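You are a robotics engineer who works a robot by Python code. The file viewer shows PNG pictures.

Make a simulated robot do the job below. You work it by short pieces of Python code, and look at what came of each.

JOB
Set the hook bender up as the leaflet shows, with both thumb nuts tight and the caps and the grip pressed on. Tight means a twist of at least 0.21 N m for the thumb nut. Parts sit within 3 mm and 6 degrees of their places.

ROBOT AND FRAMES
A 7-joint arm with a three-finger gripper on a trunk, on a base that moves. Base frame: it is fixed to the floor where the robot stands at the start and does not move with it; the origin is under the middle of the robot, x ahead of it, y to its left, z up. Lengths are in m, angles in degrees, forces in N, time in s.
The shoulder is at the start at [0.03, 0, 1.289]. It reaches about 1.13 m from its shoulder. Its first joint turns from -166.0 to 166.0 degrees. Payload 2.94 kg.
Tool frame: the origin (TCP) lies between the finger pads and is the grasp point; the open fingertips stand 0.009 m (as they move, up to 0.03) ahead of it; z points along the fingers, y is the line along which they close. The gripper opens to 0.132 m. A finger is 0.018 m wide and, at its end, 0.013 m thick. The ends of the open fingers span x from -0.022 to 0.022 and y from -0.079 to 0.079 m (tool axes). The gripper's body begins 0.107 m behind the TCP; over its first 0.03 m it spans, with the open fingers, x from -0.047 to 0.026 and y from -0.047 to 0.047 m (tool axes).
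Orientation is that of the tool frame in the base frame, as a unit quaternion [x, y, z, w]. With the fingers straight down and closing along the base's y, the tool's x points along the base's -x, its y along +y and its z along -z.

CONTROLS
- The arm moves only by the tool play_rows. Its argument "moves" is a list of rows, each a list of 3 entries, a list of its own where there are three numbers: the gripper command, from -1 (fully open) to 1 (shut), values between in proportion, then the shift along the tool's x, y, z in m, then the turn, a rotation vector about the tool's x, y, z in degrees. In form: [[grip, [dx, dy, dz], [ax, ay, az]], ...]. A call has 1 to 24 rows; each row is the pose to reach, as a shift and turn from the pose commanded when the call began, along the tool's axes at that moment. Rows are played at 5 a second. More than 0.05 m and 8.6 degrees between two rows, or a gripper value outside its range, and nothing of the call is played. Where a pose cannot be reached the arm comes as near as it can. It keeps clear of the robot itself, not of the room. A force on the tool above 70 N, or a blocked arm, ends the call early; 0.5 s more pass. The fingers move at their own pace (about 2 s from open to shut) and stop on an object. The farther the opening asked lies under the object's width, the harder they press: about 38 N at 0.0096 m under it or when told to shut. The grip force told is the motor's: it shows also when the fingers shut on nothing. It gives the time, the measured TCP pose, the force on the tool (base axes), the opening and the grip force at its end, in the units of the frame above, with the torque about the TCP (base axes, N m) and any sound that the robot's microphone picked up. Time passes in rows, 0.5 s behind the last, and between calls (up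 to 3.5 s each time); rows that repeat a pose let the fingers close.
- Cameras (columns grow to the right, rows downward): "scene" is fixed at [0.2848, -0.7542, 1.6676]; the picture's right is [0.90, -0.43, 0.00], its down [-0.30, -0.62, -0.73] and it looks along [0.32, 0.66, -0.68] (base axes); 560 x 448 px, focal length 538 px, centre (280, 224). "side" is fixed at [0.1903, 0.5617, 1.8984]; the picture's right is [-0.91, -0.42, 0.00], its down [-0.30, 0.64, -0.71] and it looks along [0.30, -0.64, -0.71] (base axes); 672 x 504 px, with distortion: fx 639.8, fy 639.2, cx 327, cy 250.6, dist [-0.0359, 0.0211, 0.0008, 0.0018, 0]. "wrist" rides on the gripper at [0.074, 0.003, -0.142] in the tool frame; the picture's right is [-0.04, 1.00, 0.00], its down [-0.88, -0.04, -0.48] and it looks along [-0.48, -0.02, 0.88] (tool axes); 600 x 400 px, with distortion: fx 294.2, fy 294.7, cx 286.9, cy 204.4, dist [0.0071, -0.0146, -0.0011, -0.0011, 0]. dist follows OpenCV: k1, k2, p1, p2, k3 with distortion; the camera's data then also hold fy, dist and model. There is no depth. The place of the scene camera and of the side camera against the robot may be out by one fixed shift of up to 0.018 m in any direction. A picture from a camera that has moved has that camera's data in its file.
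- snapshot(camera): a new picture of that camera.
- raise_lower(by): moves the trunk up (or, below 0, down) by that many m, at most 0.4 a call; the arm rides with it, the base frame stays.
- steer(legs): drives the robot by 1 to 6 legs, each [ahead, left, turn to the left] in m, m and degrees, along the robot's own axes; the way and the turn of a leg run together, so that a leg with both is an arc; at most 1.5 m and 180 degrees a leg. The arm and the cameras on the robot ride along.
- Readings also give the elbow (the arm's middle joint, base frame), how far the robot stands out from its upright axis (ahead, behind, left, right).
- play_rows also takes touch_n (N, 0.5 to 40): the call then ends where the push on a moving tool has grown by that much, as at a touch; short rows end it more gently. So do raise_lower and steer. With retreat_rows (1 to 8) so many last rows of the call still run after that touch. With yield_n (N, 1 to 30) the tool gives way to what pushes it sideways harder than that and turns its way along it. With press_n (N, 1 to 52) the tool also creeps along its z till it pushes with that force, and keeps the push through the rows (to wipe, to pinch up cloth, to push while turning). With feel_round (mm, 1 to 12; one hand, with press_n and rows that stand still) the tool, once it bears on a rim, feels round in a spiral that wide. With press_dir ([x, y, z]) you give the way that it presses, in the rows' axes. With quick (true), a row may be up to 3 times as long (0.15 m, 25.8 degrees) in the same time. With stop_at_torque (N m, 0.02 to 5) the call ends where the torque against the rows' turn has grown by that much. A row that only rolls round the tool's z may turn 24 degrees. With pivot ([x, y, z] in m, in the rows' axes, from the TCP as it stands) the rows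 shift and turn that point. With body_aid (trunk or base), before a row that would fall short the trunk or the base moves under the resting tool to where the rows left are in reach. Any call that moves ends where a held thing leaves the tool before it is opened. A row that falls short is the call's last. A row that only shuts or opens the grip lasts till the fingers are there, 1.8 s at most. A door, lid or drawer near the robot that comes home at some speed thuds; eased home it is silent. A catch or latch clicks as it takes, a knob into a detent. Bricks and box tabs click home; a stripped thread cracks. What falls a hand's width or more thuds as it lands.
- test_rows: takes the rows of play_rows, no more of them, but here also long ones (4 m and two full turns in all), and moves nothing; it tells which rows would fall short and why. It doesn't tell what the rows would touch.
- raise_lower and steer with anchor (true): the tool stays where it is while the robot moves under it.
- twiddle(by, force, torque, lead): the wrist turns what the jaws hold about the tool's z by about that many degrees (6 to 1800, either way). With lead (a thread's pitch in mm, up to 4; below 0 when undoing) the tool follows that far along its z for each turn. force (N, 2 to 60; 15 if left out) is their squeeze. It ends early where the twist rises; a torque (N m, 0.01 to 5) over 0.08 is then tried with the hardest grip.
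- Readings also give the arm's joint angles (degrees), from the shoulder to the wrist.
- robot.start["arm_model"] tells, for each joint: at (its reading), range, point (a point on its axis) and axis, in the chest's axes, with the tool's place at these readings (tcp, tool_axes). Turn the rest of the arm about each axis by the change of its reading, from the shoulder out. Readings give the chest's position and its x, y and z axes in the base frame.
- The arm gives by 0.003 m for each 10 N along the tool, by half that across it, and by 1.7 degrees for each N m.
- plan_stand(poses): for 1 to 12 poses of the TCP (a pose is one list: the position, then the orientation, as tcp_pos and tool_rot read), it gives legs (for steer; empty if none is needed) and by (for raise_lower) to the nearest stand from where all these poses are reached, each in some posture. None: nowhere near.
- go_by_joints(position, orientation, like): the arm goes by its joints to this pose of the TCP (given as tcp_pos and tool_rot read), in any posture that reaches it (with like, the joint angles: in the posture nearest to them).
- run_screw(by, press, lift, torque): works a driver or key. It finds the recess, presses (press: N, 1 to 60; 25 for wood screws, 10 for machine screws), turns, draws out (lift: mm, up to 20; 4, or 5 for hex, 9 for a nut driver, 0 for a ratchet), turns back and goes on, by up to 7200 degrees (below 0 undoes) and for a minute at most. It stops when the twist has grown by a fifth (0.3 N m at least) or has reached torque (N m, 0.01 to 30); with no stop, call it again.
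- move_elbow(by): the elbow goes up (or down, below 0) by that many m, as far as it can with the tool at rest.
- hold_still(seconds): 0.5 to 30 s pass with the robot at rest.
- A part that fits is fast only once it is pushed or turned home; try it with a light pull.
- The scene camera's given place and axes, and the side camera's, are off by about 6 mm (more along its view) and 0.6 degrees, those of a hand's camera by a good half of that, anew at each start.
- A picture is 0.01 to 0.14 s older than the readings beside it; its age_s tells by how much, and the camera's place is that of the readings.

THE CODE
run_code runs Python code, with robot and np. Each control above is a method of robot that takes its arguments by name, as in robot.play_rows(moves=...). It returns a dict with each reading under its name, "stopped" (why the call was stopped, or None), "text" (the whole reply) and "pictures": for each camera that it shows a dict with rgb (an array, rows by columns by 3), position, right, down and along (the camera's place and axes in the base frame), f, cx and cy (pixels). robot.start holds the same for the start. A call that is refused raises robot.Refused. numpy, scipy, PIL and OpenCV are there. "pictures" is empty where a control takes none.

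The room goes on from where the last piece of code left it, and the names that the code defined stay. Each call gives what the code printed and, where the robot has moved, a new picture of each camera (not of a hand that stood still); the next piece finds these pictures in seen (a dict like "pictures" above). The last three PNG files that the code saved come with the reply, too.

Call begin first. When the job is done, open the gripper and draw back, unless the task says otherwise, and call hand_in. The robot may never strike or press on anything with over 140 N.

Request:
begin()

```text
The code runs in /workdir/runs/start0.
clock: 0.0
tcp_pos: [0.2386, -0.4651, 1.0512]
tool_rot: [0.0, 1.0, 0.001, -0.001]
wrist_force: [0.2, -0.8, 0.1]
wrist_torque: [-0.01, 0.01, 0.01]
gripper_width: 0.1321
grasp_force: 0.1
joint angles: [65.9, 15.8, 26.4, 104.0, 0.0, 33.6, -66.0]
elbow: [0.1265, -0.2229, 1.6436]
trunk travel left (down, up): [-0.352, 0.188]
robot x, y, heading: [0.003, 0.003, 0.1]
stands out: [0.298, 0.27, 0.27, 0.554]
chest position: [0.0011, -0.0036, 1.2867]
chest axes: [[1.0, 0.0, -0.0021], [0.0, 1.0, 0.0027], [0.0021, -0.0027, 1.0]]
at 0 s; pictures: scene, wrist, side
```

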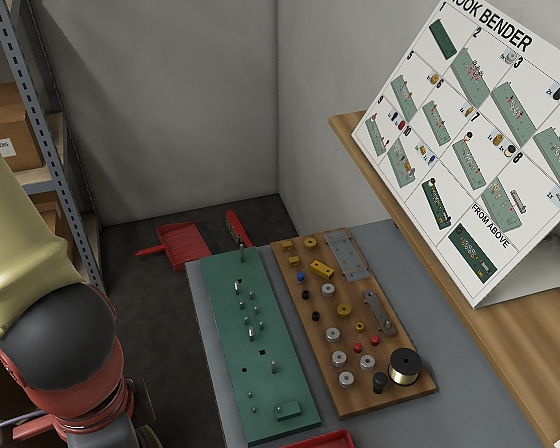

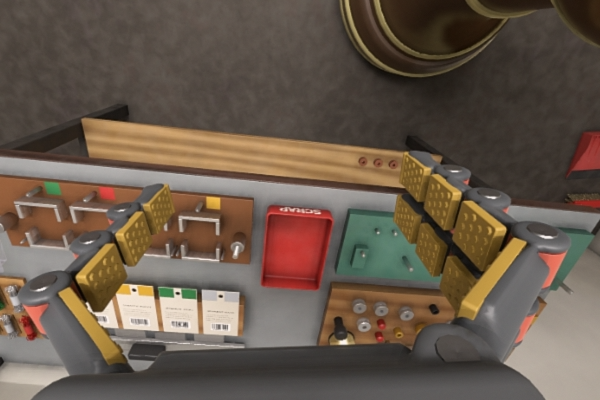

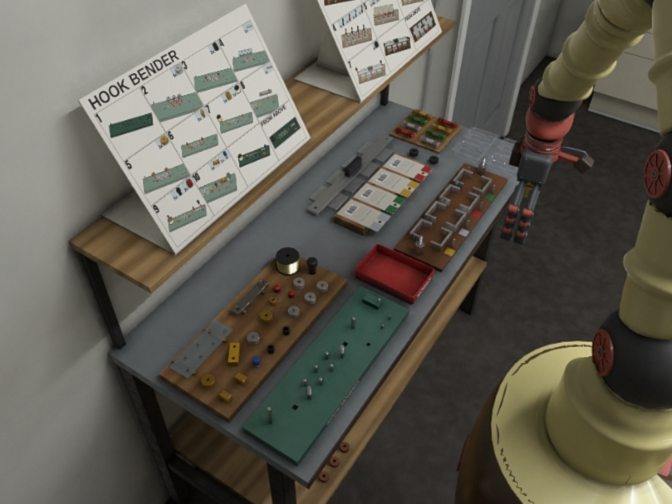

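```python
import numpy as np, cv2
from PIL import Image
print(robot.start.keys())
for k,v in robot.start.items():
    if k!='pictures': print(k, v)
for c,p in robot.start['pictures'].items():
    print(c, {k:v for k,v in p.items() if k!='rgb'})
def crop(p, box, s, name):
    im=Image.fromarray(p['rgb'] if isinstance(p,dict) else p).crop(box)
    im=im.resize((int(im.width*s),int(im.height*s)),Image.LANCZOS); im.save(name)
P=robot.start['pictures']
crop(P['scene'],(340,0,560,310),4,'a.png')
crop(P['side'],(70,0,320,260),4,'b.png')
crop(P['scene'],(180,210,450,448),4,'c.png')
```

```text
dict_keys(['stopped', 'text', 'clock', 'tcp_pos', 'tool_rot', 'wrist_force', 'wrist_torque', 'gripper_width', 'grasp_force', 'joint angles', 'elbow', 'trunk travel left (down, up)', 'robot x, y, heading', 'stands out', 'chest position', 'chest axes', 'pictures', 'arm_model'])
stopped None
text clock: 0.0
tcp_pos: [0.2386, -0.4651, 1.0512]
tool_rot: [0.0, 1.0, 0.001, -0.001]
wrist_force: [0.2, -0.8, 0.1]
wrist_torque: [-0.01, 0.01, 0.01]
gripper_width: 0.1321
grasp_force: 0.1
joint angles: [65.9, 15.8, 26.4, 104.0, 0.0, 33.6, -66.0]
elbow: [0.1265, -0.2229, 1.6436]
trunk travel left (down, up): [-0.352, 0.188]
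robot x, y, heading: [0.003, 0.003, 0.1]
stands out: [0.298, 0.27, 0.27, 0.554]
chest position: [0.0011, -0.0036, 1.2867]
chest axes: [[1.0, 0.0, -0.0021], [0.0, 1.0, 0.0027], [0.0021, -0.0027, 1.0]]
clock 0.0
tcp_pos [0.2386, -0.4651, 1.0512]
tool_rot [0.0, 1.0, 0.001, -0.001]
wrist_force [0.2, -0.8, 0.1]
wrist_torque [-0.01, 0.01, 0.01]
gripper_width 0.1321
grasp_force 0.1
joint angles [65.9, 15.8, 26.4, 104.0, 0.0, 33.6, -66.0]
elbow [0.1265, -0.2229, 1.6436]
trunk travel left (down, up) [-0.352, 0.188]
robot x, y, heading [0.003, 0.003, 0.1]
stands out [0.298, 0.27, 0.27, 0.554]
chest position [0.0011, -0.0036, 1.2867]
chest axes [[1.0, 0.0, -0.0021], [0.0, 1.0, 0.0027], [0.0021, -0.0027, 1.0]]
arm_model {'at': [65.93, 15.8, 26.42, 104.03, 0.03, 33.64, -65.96], 'range': [[-164.0, 164.0], [-84.0, 118.0], [-26.0, 95.0], [2.0, 147.0], [-164.0, 164.0], [-115.0, 115.0], [-172.0, 172.0]], 'point': [[0.0276, 0.003, -0.1769], [0.0273, 0.0035, 0.0011], [0.0516, -0.0515, 0.2165], [0.1252, -0.2165, 0.3547], [0.1694, -0.3153, 0.2684], [0.2335, -0.4583, 0.0355], [0.2337, -0.4586, -0.0345]], 'axis': [[0.0021, -0.0027, -1.0], [0.9131, 0.4078, 0.0008], [0.9131, 0.4078, 0.0008], [0.9131, 0.4078, 0.0008], [0.2284, -0.5096, -0.8296], [0.9132, 0.4074, 0.0012], [0.0032, -0.0044, -1.0]], 'slides': [False, False, False, False, False, False, False], 'tcp': [0.2343, -0.4595, -0.2325], 'tool_axes': [[-1.0, -0.0001, -0.0032], [0.0, 1.0, -0.0044], [0.0032, -0.0044, -1.0]]}
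scene {'position': array([ 0.2848, -0.7542,  1.6676]), 'right': array([ 0.9011, -0.4337,  0.    ]), 'down': array([-0.2967, -0.6165, -0.7293]), 'along': array([ 0.3163,  0.6571, -0.6842]), 'f': 538.0, 'cx': 280.0, 'cy': 224.0, 'age_s': 0.025}
wrist {'position': array([ 0.1658, -0.4619,  1.1934]), 'right': array([ 4.370e-02,  9.991e-01, -2.000e-04]), 'down': array([ 0.8794, -0.0383,  0.4745]), 'along': array([ 0.4741, -0.0209, -0.8802]), 'f': 294.2, 'cx': 286.9, 'cy': 204.4, 'fy': 294.7, 'dist': array([ 0.0071, -0.0146, -0.0011, -0.0011,  0.    ]), 'model': 'radial', 'age_s': 0.046}
side {'position': array([0.1903, 0.5617, 1.8984]), 'right': array([-0.9058, -0.4236,  0.    ]), 'down': array([-0.3   ,  0.6415, -0.706 ]), 'along': array([ 0.2991, -0.6395, -0.7082]), 'f': 639.8, 'cx': 327.0, 'cy': 250.6, 'fy': 639.2, 'dist': array([-0.0359,  0.0211,  0.0008,  0.0018,  0.    ]), 'model': 'radial', 'age_s': 0.042}
at 0 s; pictures: a.png, b.png, c.png
```

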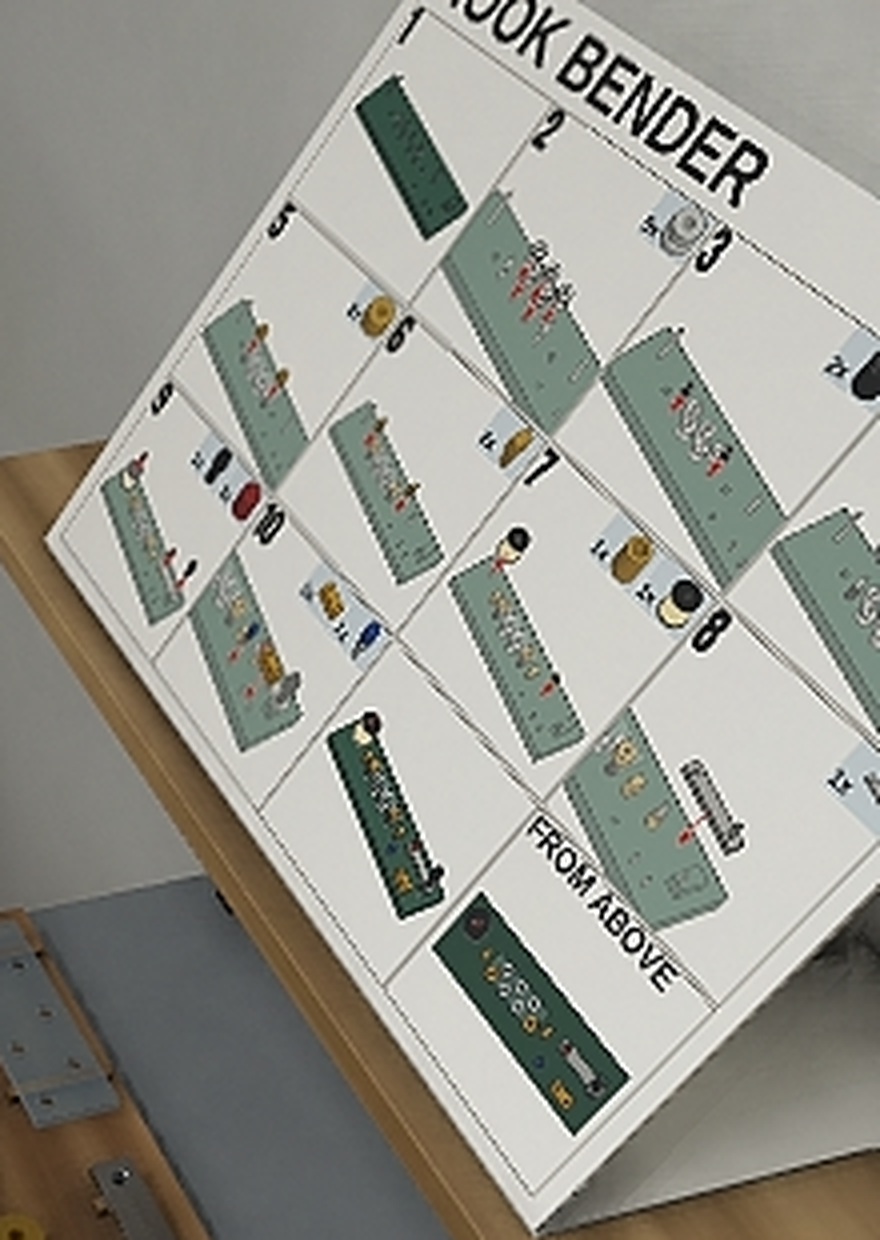

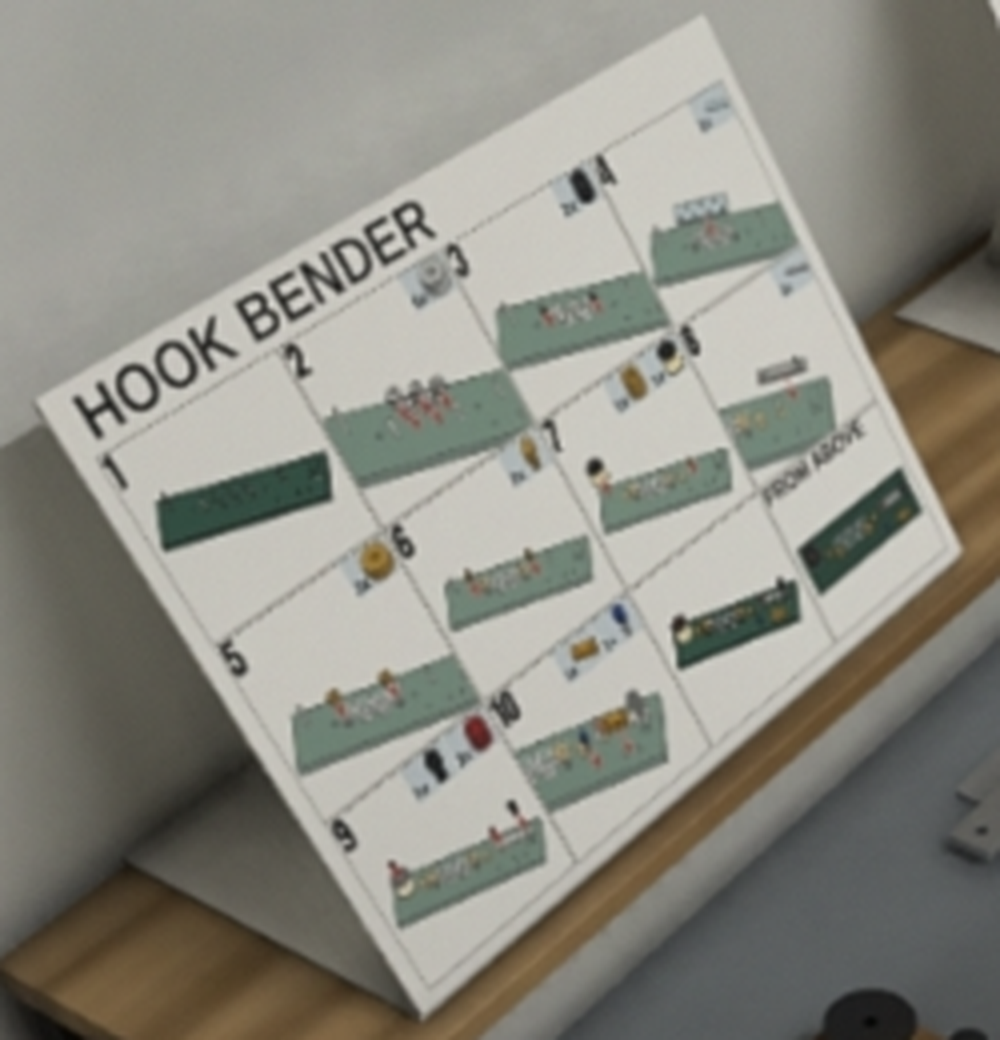

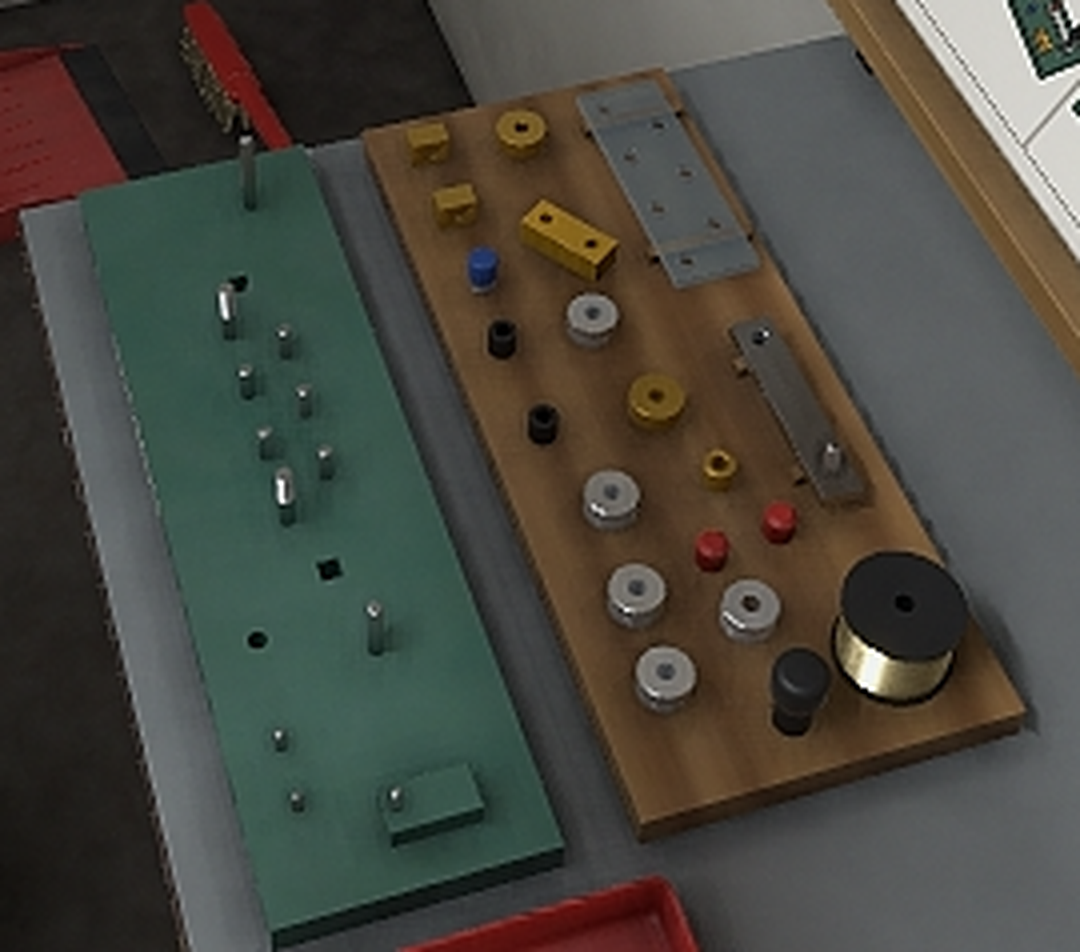

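```python
from scipy.spatial.transform import Rotation as Rot
import time, pickle
def Kd(p):
    K=np.array([[p['f'],0,p['cx']],[0,p.get('fy',p['f']),p['cy']],[0,0,1.]])
    d=np.array(p.get('dist',np.zeros(5)),float)
    return K,d
def Rc(p): return np.array([p['right'],p['down'],p['along']]).T
def ray(p,uv):
    K,d=Kd(p)
    n=cv2.undistortPoints(np.array([[uv]],float),K,d)[0,0]
    v=Rc(p)@np.array([n[0],n[1],1.]); return np.array(p['position']),v/np.linalg.norm(v)
def proj(p,X):
    K,d=Kd(p); X=np.atleast_2d(np.array(X,float))
    Xc=(X-p['position'])@Rc(p)
    return cv2.projectPoints(Xc,np.zeros(3),np.zeros(3),K,d)[0][:,0,:]
def onz(p,uv,z):
    o,v=ray(p,uv); return o+v*(z-o[2])/v[2]
def tri(obs):
    A=np.zeros((3,3));b=np.zeros(3); rs=[ray(p,uv) for p,uv in obs]
    for o,v in rs:
        M=np.eye(3)-np.outer(v,v);A+=M;b+=M@o
    X=np.linalg.solve(A,b)
    return X,[float(np.linalg.norm((np.eye(3)-np.outer(v,v))@(X-o))) for o,v in rs]
np.set_printoptions(precision=4,suppress=True,linewidth=150)
sc,sd=P['scene'],P['side']
for n,a,b in [('green far-left',(200,258),(294,462)),('green far right',(256,247),(245,427)),('green near left',(248,444),(410,307)),('green near right',(321,422),(361,285)),
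 ('board',(271,243),(229,415)),('board2',(346,227),(160,375)),('board3',(340,416),(347,279)),('spool',(406,361),(287,255)),
 ('leaf BL',(351,135),(176,254)),('leaf BR',(474,308),(311,138))]:
    print(n,*tri([(sc,a),(sd,b)]))
# leaflet top corners
for uv in [(79,100),(246,4)]:
    print(ray(sd,uv))
```

```text
green far-left [0.4844 0.0796 0.7756] [0.0002129846187962982, 0.00021298461879622622]
green far right [0.6084 0.0548 0.7758] [0.004490326249221147, 0.0044903262492212775]
green near left [ 0.4141 -0.3645  0.7794] [0.0014709782313970807, 0.0014709782313969925]
green near right [ 0.5433 -0.3823  0.7757] [0.00029842768771750906, 0.00029842768771778526]
board [0.6459 0.048  0.7805] [0.0020589512475226042, 0.002058951247522609]
board2 [0.8318 0.0243 0.773 ] [0.004842916960517284, 0.004842916960517174]
board3 [ 0.5801 -0.3865  0.7746] [0.0013084284378222604, 0.001308428437822345]
spool [ 0.7279 -0.3634  0.8145] [3.770752978693109e-05, 3.770752978696151e-05]
leaf BL [ 0.7718 -0.0443  1.0956] [0.003431938434484202, 0.0034319384344840493]
leaf BR [ 0.71   -0.4637  1.0933] [0.0023086885818129994, 0.0023086885818129786]
(array([0.1903, 0.5617, 1.8984]), array([ 0.6591, -0.5694, -0.4913]))
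(array([0.1903, 0.5617, 1.8984]), array([ 0.4918, -0.7725, -0.4017]))
at 0 s; pictures: none, as the robot has not moved
```

```python
for uv in [(328,117),(430,285),(526,447)]: print('shelf front',onz(sc,uv,1.092))
for uv in [(70,240),(163,280),(300,160)]: print('shelf side',onz(sd,uv,1.092))
BL=np.array([0.7718,-0.0443,1.0956]);BR=np.array([0.71,-0.4637,1.0933])
e=(BR-BL)/np.linalg.norm(BR-BL); print(e,np.degrees(np.arctan2(e[1],e[0])))
for uv,B in [((79,100),BL),((246,4),BR)]:
    o,v=ray(sd,uv); t=((B-o)@e)/(v@e); print(o+v*t, o+v*t-B)

S={'r':robot.start,'g':-1.0}
LOG=[]
def upd(r):
    S['r']=r; return r
def pose(r=None):
    r=r or S['r']; return np.array(r['tcp_pos'],float),Rot.from_quat(r['tool_rot'])
def brief(r=None):
    r=r or S['r']; p,R=pose(r)
    print('t=%.1f'%r['clock'],'p',p,'z',R.as_matrix()[:,2].round(3),'yaw %.1f'%yawof(R),'F',r['wrist_force'],'T',r['wrist_torque'],'w',r['gripper_width'],r['grasp_force'],'stop',r['stopped'])
def Rdown(yaw=0,tilt=0,roll=0):
    # yaw about base z; tilt>0 leans the fingers toward the tool's -x (ahead at yaw 0)
    return Rot.from_euler('z',yaw,degrees=True)*Rot.from_euler('y',-tilt,degrees=True)*Rot.from_euler('x',roll,degrees=True)*Rot.from_quat([0,1,0,0])
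def yawof(R):
    y=R.as_matrix()[:,1]; return np.degrees(np.arctan2(-y[0],y[1]))
def mkrows(p1,R1=None,g=None,step=0.04,astep=7.5,p0=None,R0=None):
    if p0 is None: p0,R0=pose()
    if R1 is None: R1=R0
    g=S['g'] if g is None else g
    d=R0.inv().apply(np.array(p1)-p0); a=np.degrees((R0.inv()*R1).as_rotvec())
    n=int(max(1,np.ceil(np.linalg.norm(d)/step),np.ceil(np.linalg.norm(a)/astep)))
    return [[g,(d*(i+1)/n).tolist(),(a*(i+1)/n).tolist()] for i in range(n)]
def play(rows,**k):
    r=robot.play_rows(moves=rows,**k); S['g']=rows[-1][0]; return upd(r)
def goto(p1,R1=None,g=None,step=0.04,astep=7.5,settle=0,**k):
    while True:
        rows=mkrows(p1,R1,g,step,astep)
        last=len(rows)+settle<=24
        if last: rows+= [rows[-1]]*settle
        r=play(rows[:24] if last else rows[:20],**k)
        if last or r['stopped']: 
            if r['stopped']: print('STOP',r['stopped'])
            return r
def test(p1,R1=None):
    p0,R0=pose(); R1=R1 or R0
    d=R0.inv().apply(np.array(p1)-p0); a=np.degrees((R0.inv()*R1).as_rotvec())
    r=robot.test_rows(moves=[[S['g'],d.tolist(),a.tolist()]]); return r['text']
print(Rdown(0,20).as_matrix())
print(test([0.45,-0.2,1.25],Rdown(-8.4,25)))
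```

```text
shelf front [0.7713 0.0369 1.092 ]
shelf front [ 0.6855 -0.4042  1.092 ]
shelf front [ 0.638  -0.6356  1.092 ]
shelf side [0.9671 0.0071 1.092 ]
shelf side [0.7546 0.0163 1.092 ]
shelf side [ 0.6943 -0.3835  1.092 ]
[-0.1458 -0.9893 -0.0054] -98.38240399584514
[ 0.9183 -0.0673  1.3557] [ 0.1465 -0.023   0.2601]
[ 0.8579 -0.4869  1.3532] [ 0.1479 -0.0232  0.2599]
[[-0.9397  0.      0.342 ]
 [ 0.      1.      0.    ]
 [-0.342   0.     -0.9397]]
every row is in reach
at 0 s; pictures: scene, wrist, side
```

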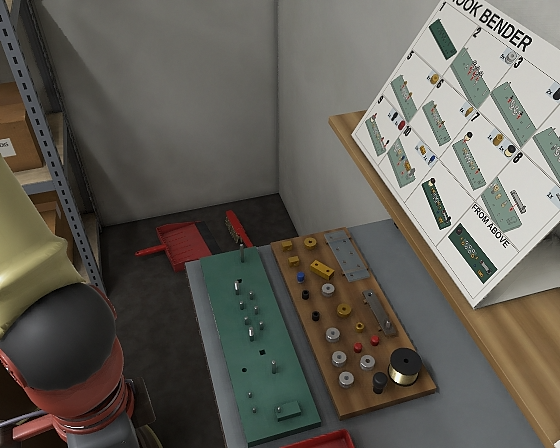

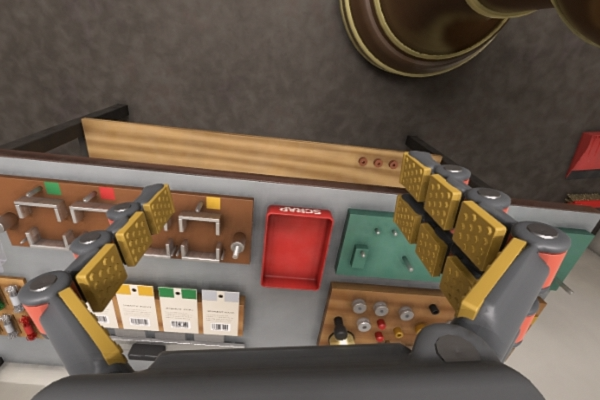

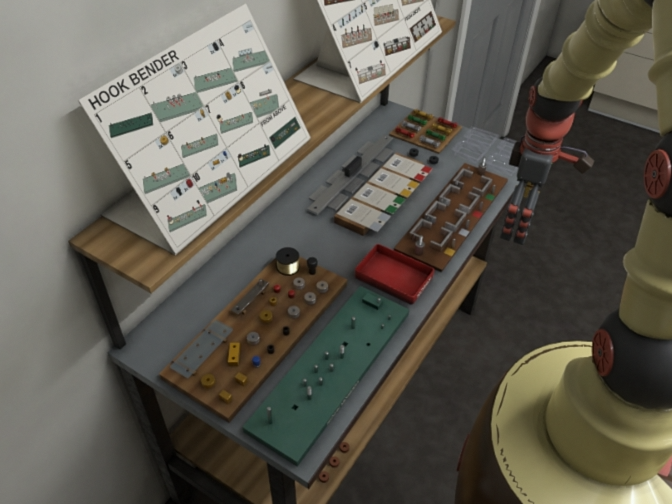

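```python
YAW=-8.4
U=np.array([np.cos(np.radians(YAW)),np.sin(np.radians(YAW)),0]);V=np.array([-U[1],U[0],0]);Z=np.array([0,0,1.])
def B(u,v,z): return u*U+v*V+z*Z
def toB(X): X=np.array(X); return np.array([X@U,X@V,X[2]])
CAM=np.array([0.074,0.003,-0.142])
def snap(c='wrist'):
    r=robot.snapshot(camera=c); upd(r) if 'tcp_pos' in r else None
    return r['pictures'][c]
Ln=-np.cos(np.radians(30))*U+0.5*Z; Lup=0.5*U+np.cos(np.radians(30))*Z
def leafpt(a,b): # a to the right from left edge, b up from the bottom
    return BL-V*a+Lup*b
Rl=Rdown(YAW,31.5)
def leafview(a,b,d): return leafpt(a,b)+Ln*d-Rl.apply(CAM)
t=leafview(0.212,0.15,0.36); print(t,test(t,Rl))
goto([0.33,-0.38,1.25]); brief()
goto(t,Rl,settle=2); brief()
print(S['r']['text'])
w=snap(); print(S['r'].keys())
def show(p,name,s=2,box=None,rot=True):
    im=Image.fromarray(p['rgb'])
    if box: im=im.crop(box)
    im=im.resize((int(im.width*s),int(im.height*s)),Image.LANCZOS)
    if rot: im=im.rotate(180)
    im.save(name)
show(w,'a.png',2.5)
```

```text
[ 0.642  -0.2425  1.3231] every row is in reach
t=2.5 p [ 0.3291 -0.3791  1.2522] z [-0.002  0.002 -1.   ] yaw -0.0 F [-0.5, 0.2, 0.6] T [0.03, 0.0, 0.0] w 0.1321 0.0 stop None
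t=5.9 p [ 0.6425 -0.2413  1.3228] z [ 0.514 -0.076 -0.854] yaw -8.4 F [-0.5, -0.5, 0.1] T [-0.01, -0.02, 0.01] w 0.1321 0.1 stop None
clock: 5.9
tcp_pos: [0.6425, -0.2413, 1.3228]
tool_rot: [0.07, 0.96, -0.02, 0.269]
wrist_force: [-0.5, -0.5, 0.1]
mean force: [0.03, -0.11, 0.05]
wrist_torque: [-0.01, -0.02, 0.01]
gripper_width: 0.1321
grasp_force: 0.1
joint angles: [25.2, 3.7, 16.8, 96.7, 15.8, 33.4, -27.9]
elbow: [0.1476, -0.0575, 1.7087]
joints allow a turn about the tool's z of: [200.0, -140.0]
trunk travel left (down, up): [-0.352, 0.188]
robot x, y, heading: [0.003, 0.003, 0.1]
stands out: [0.676, 0.27, 0.271, 0.326]
chest position: [0.0045, 0.0002, 1.287]
chest axes: [[1.0, 0.0, -0.0038], [0.0, 1.0, 0.0006], [0.0038, -0.0006, 1.0]]
dict_keys(['stopped', 'text', 'clock', 'tcp_pos', 'tool_rot', 'wrist_force', 'mean force', 'wrist_torque', 'gripper_width', 'grasp_force', 'joint angles', 'elbow', "joints allow a turn about the tool's z of", 'trunk travel left (down, up)', 'robot x, y, heading', 'stands out', 'chest position', 'chest axes', 'pictures'])
at 6 s; pictures: scene, wrist, side, a.png
```

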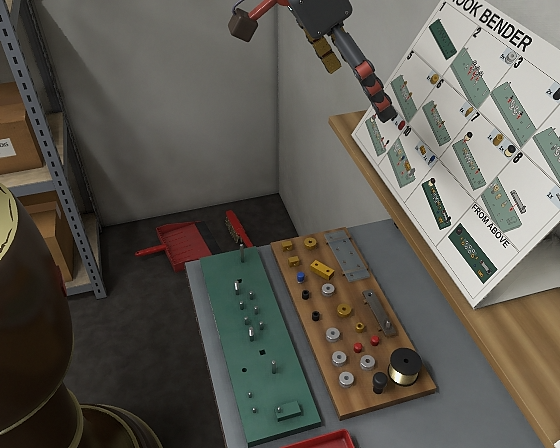

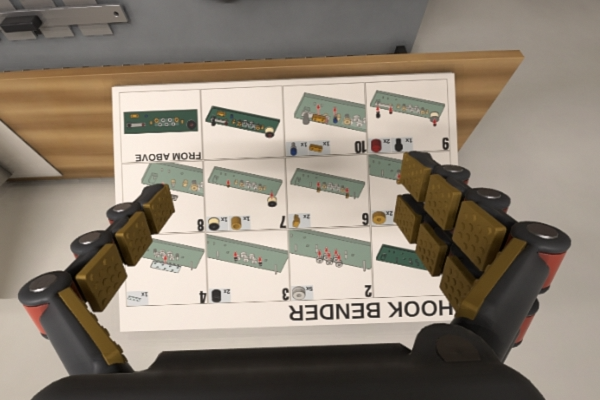

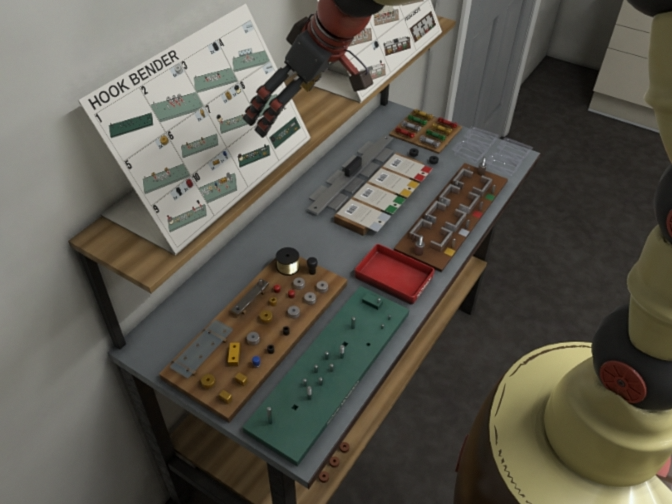

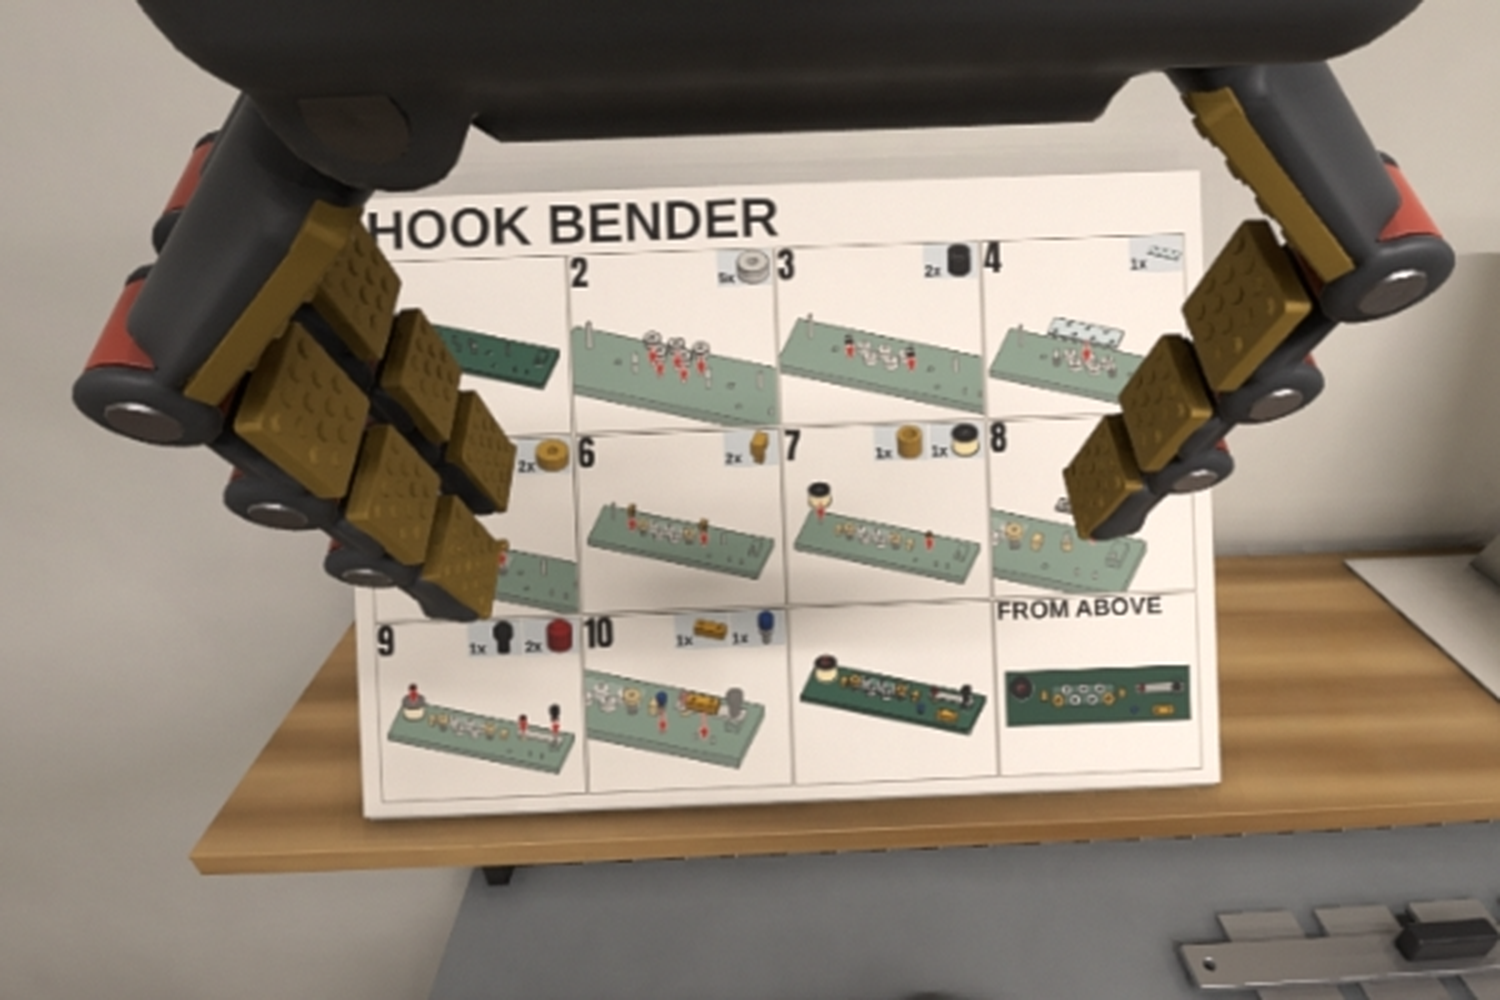

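```python
print(tri([(w,(453.5,72.3)),(sc,(351,135)),(sd,(176,254))]))
print(tri([(w,(111.5,86.7)),(sc,(474,308)),(sd,(311,138))]))
print(tri([(w,(120,331)),(sd,(246,4))]), leafpt(0.424,0.3))
print('shelf corner',tri([(w,(600-190/2.5,400-857/2.5)),(sc,(328,117)),(sd,(163,280))]))
LV={}
cols=[0.06,0.161,0.263,0.364]; rowsb=[0.225,0.137,0.05]
order=[(0,1),(0,0),(1,0),(1,1),(0,2),(0,3),(1,3),(1,2),(2,3),(2,2),(2,1),(2,0)]
for i,j in order:
    t=leafview(cols[j],rowsb[i],0.205)
    goto(t,Rl,settle=2,step=0.03)
    LV[i,j]=snap()
brief()
def rect(p,a0,a1,b0,b1,res=0.00015):
    aa,bb=np.meshgrid(np.arange(a0,a1,res),np.arange(b1,b0,-res))
    X=BL[None]-V[None]*aa.reshape(-1,1)+Lup[None]*bb.reshape(-1,1)
    uv=proj(p,X).astype(np.float32).reshape(aa.shape+(2,))
    return cv2.remap(p['rgb'],uv[...,0],uv[...,1],cv2.INTER_LANCZOS4)
pan={k:rect(p,cols[k[1]]-0.058,cols[k[1]]+0.058,rowsb[k[0]]-0.05,rowsb[k[0]]+0.05) for k,p in LV.items()}
for i,n in enumerate('abc'):
    Image.fromarray(np.vstack([np.hstack([pan[i,0],pan[i,1]]),np.hstack([pan[i,2],pan[i,3]])])).save(n+'.png')
```

```text
(array([ 0.772 , -0.0477,  1.0929]), [0.005471690325002911, 0.006210420132879473, 0.0028104745630340064])
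(array([ 0.708 , -0.4652,  1.0943]), [0.003332533447549959, 0.003322180471539371, 0.002797743677318366])
(array([ 0.8601, -0.4923,  1.3521]), [0.0016852264517627986, 0.0016852264517627222]) [ 0.8583 -0.4857  1.3554]
shelf corner (array([0.7562, 0.0188, 1.1005]), [0.0014160060210981593, 0.006075383427091992, 0.00628756423443315])
t=26.8 p [ 0.747  -0.1047  1.1591] z [ 0.519 -0.08  -0.851] yaw -8.4 F [-0.2, 0.0, 0.8] T [0.0, 0.01, -0.01] w 0.1321 0.1 stop None
at 27 s; pictures: scene, wrist, side, a.png, b.png, c.png
```

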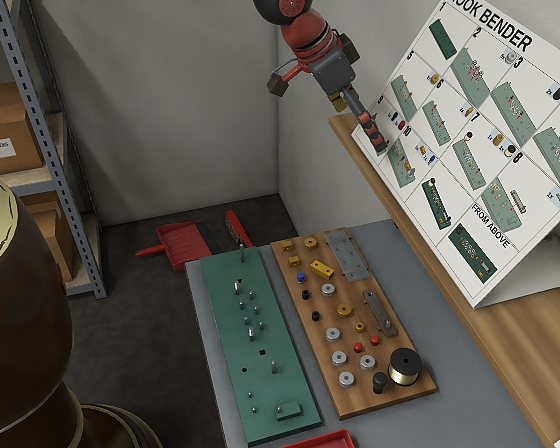

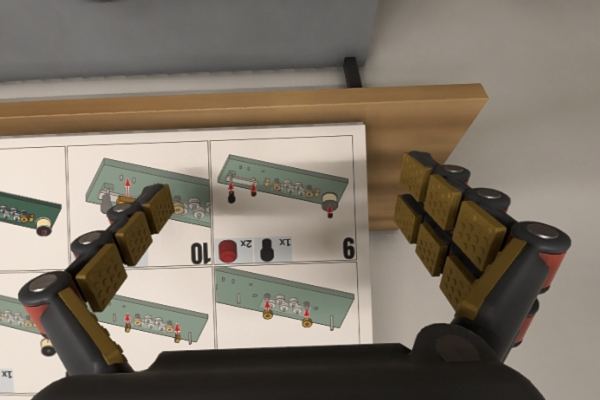

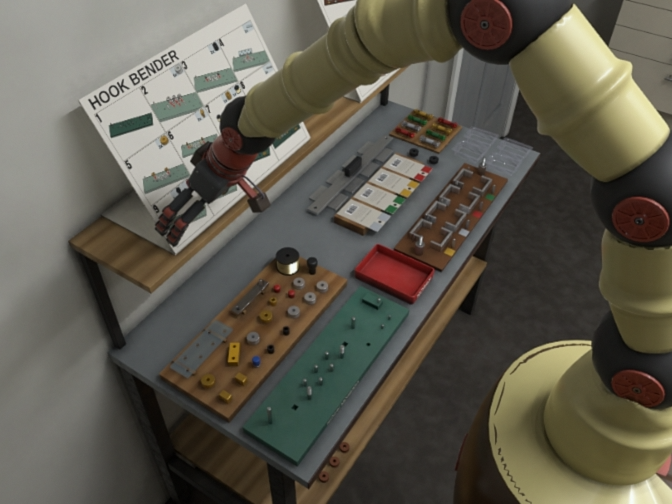

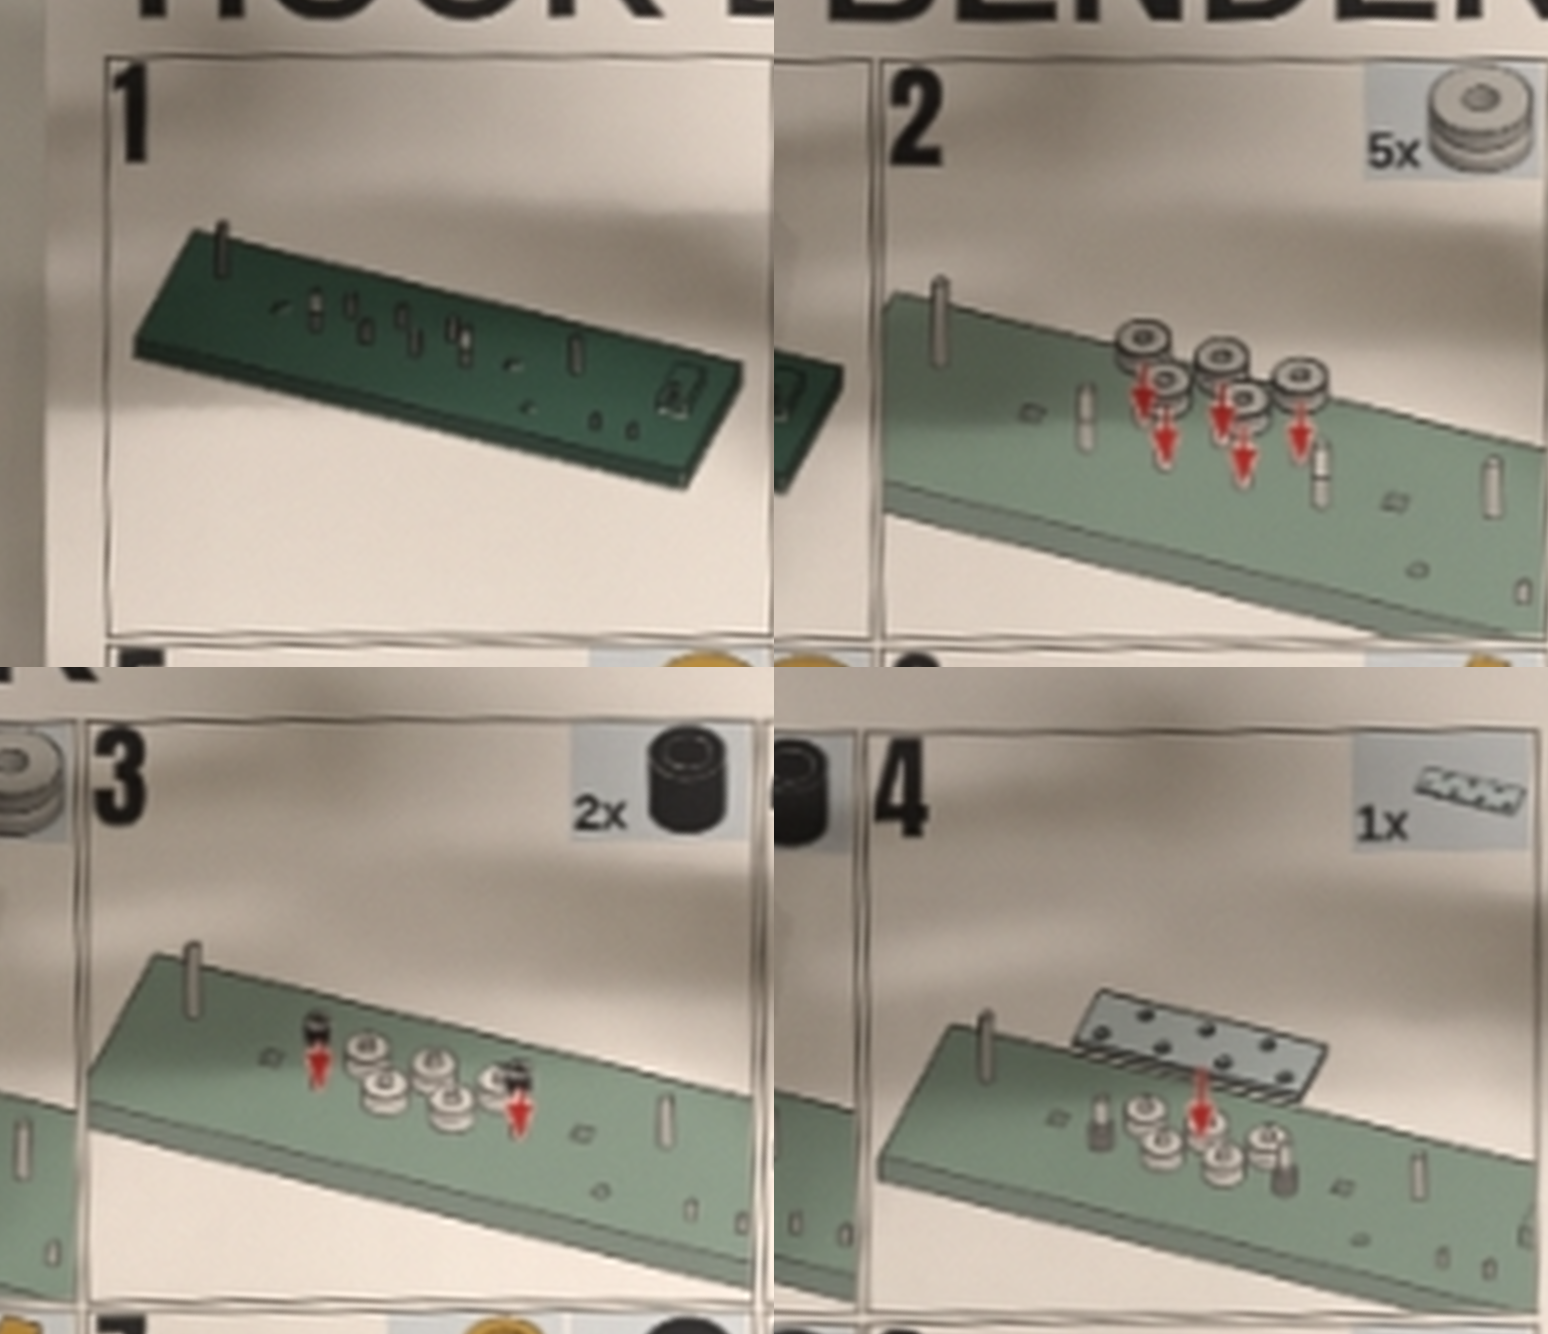

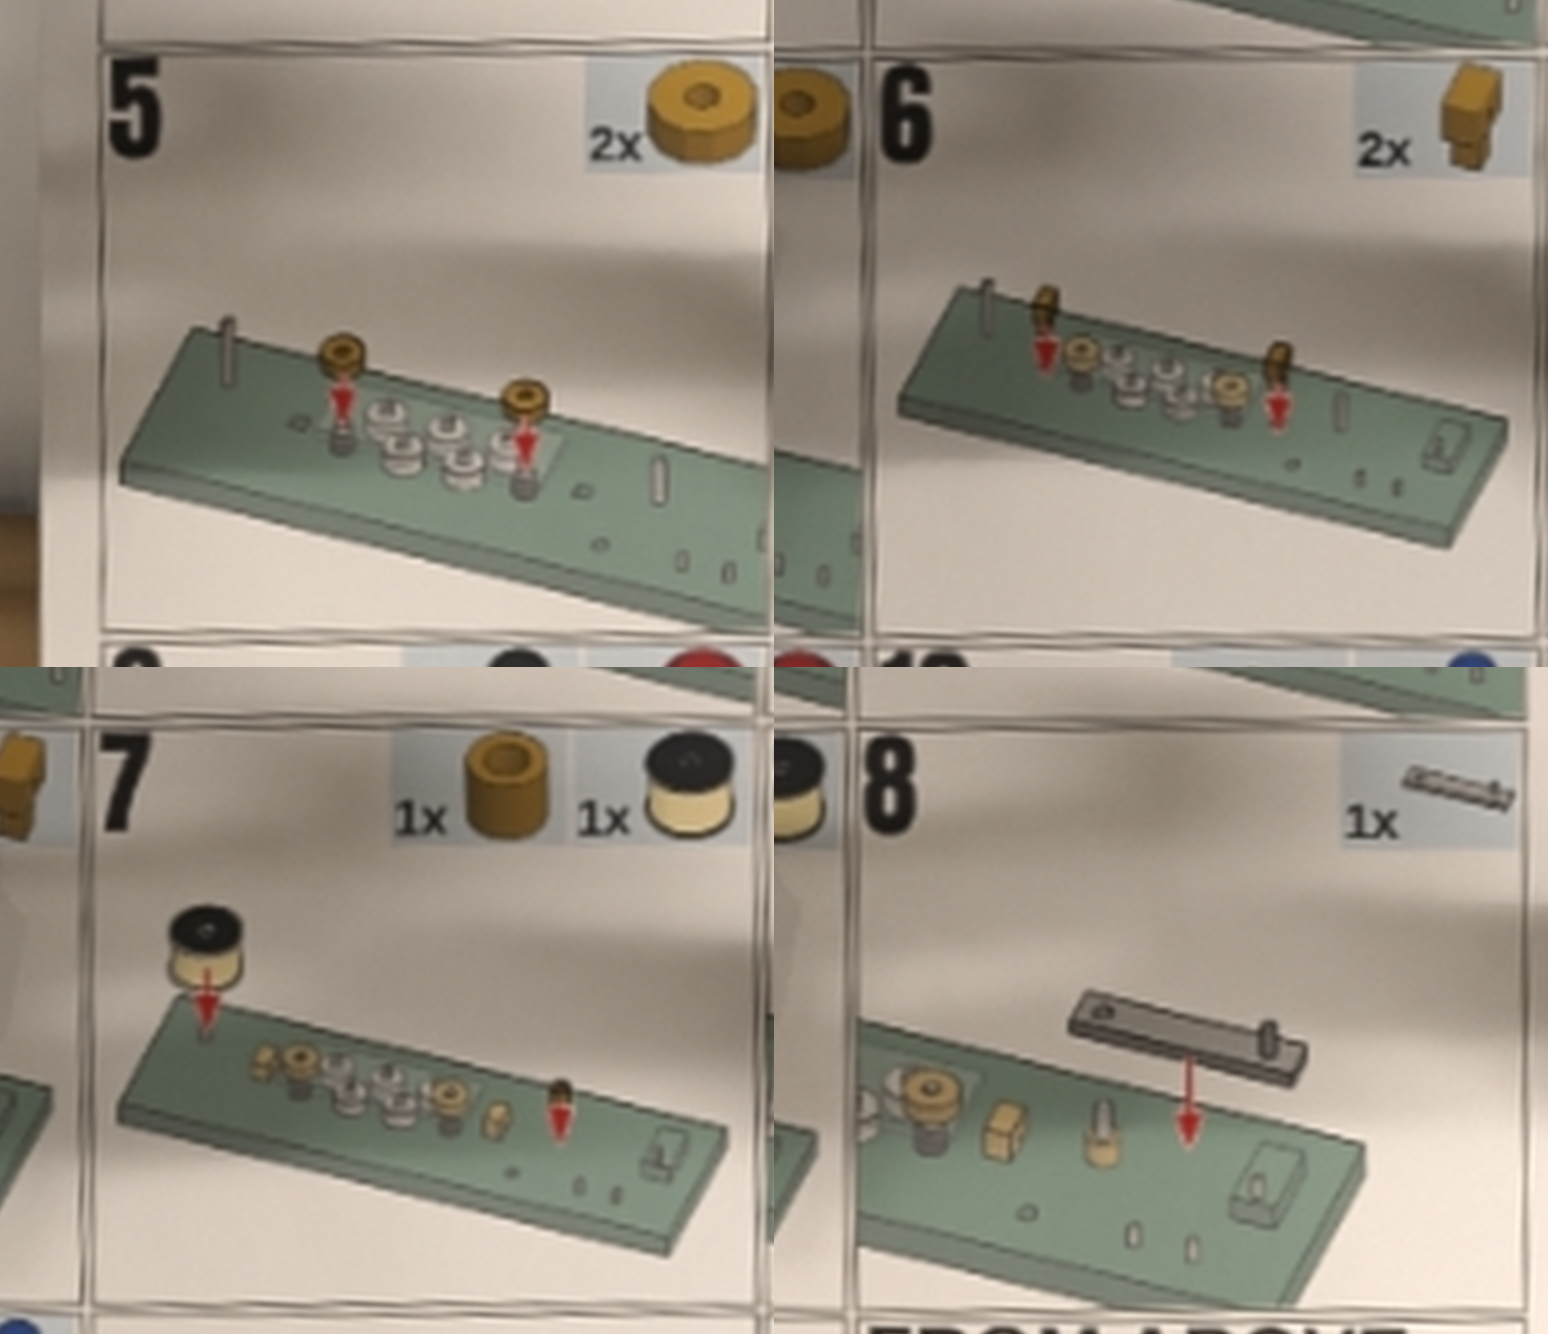

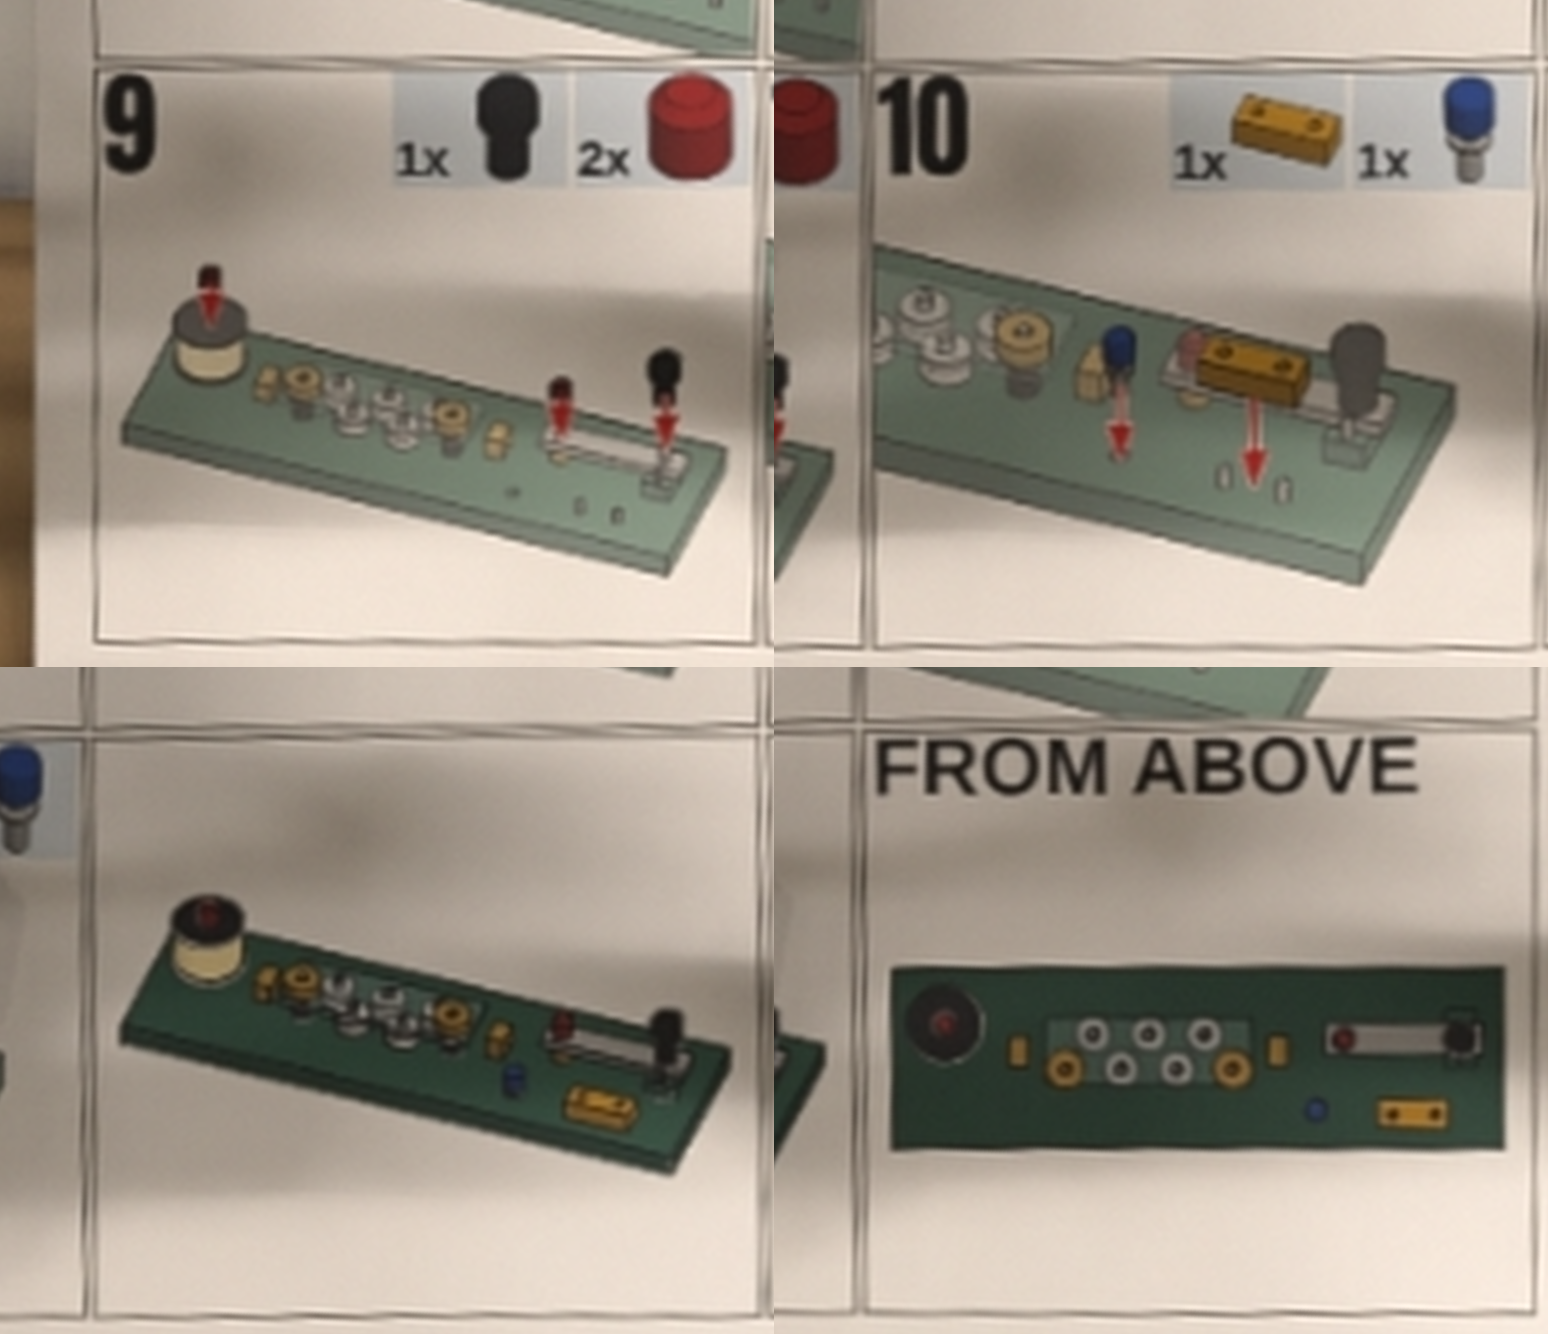

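```python
pickle.dump(LV,open('LV.pkl','wb'))
p,R=pose(); goto(p+Ln*0.16)
R0=Rdown(YAW)
goto(B(0.55,-0.08,1.15),R0)
goto(B(0.56,-0.08,0.92),R0,settle=2); brief()
w=snap(); show(w,'a.png',2.5)
print(S['r']['text'])
show({'rgb':snap('side')['rgb']},'b.png',2,rot=False)
```

```text
t=32.8 p [ 0.5422 -0.1603  0.9164] z [-0.004 -0.004 -1.   ] yaw -8.3 F [0.3, -0.5, -0.2] T [0.0, -0.01, -0.01] w 0.1321 0.0 stop None
clock: 32.8
tcp_pos: [0.5422, -0.1603, 0.9164]
tool_rot: [0.072, 0.997, -0.002, -0.002]
wrist_force: [0.3, -0.5, -0.2]
mean force: [0.19, -0.28, -0.42]
wrist_torque: [0.0, -0.01, -0.01]
gripper_width: 0.1321
grasp_force: 0.0
joint angles: [17.4, 30.6, 32.1, 94.1, -0.5, 23.1, -8.7]
elbow: [0.347, -0.0975, 1.552]
joints allow a turn about the tool's z of: [180.0, -160.0]
trunk travel left (down, up): [-0.357, 0.183]
robot x, y, heading: [0.003, 0.003, 0.1]
stands out: [0.604, 0.27, 0.271, 0.27]
chest position: [0.0066, -0.0005, 1.2924]
chest axes: [[1.0, 0.0, -0.0051], [0.0, 1.0, 0.0004], [0.0051, -0.0004, 1.0]]
at 33 s; pictures: scene, wrist, side, a.png, b.png
```

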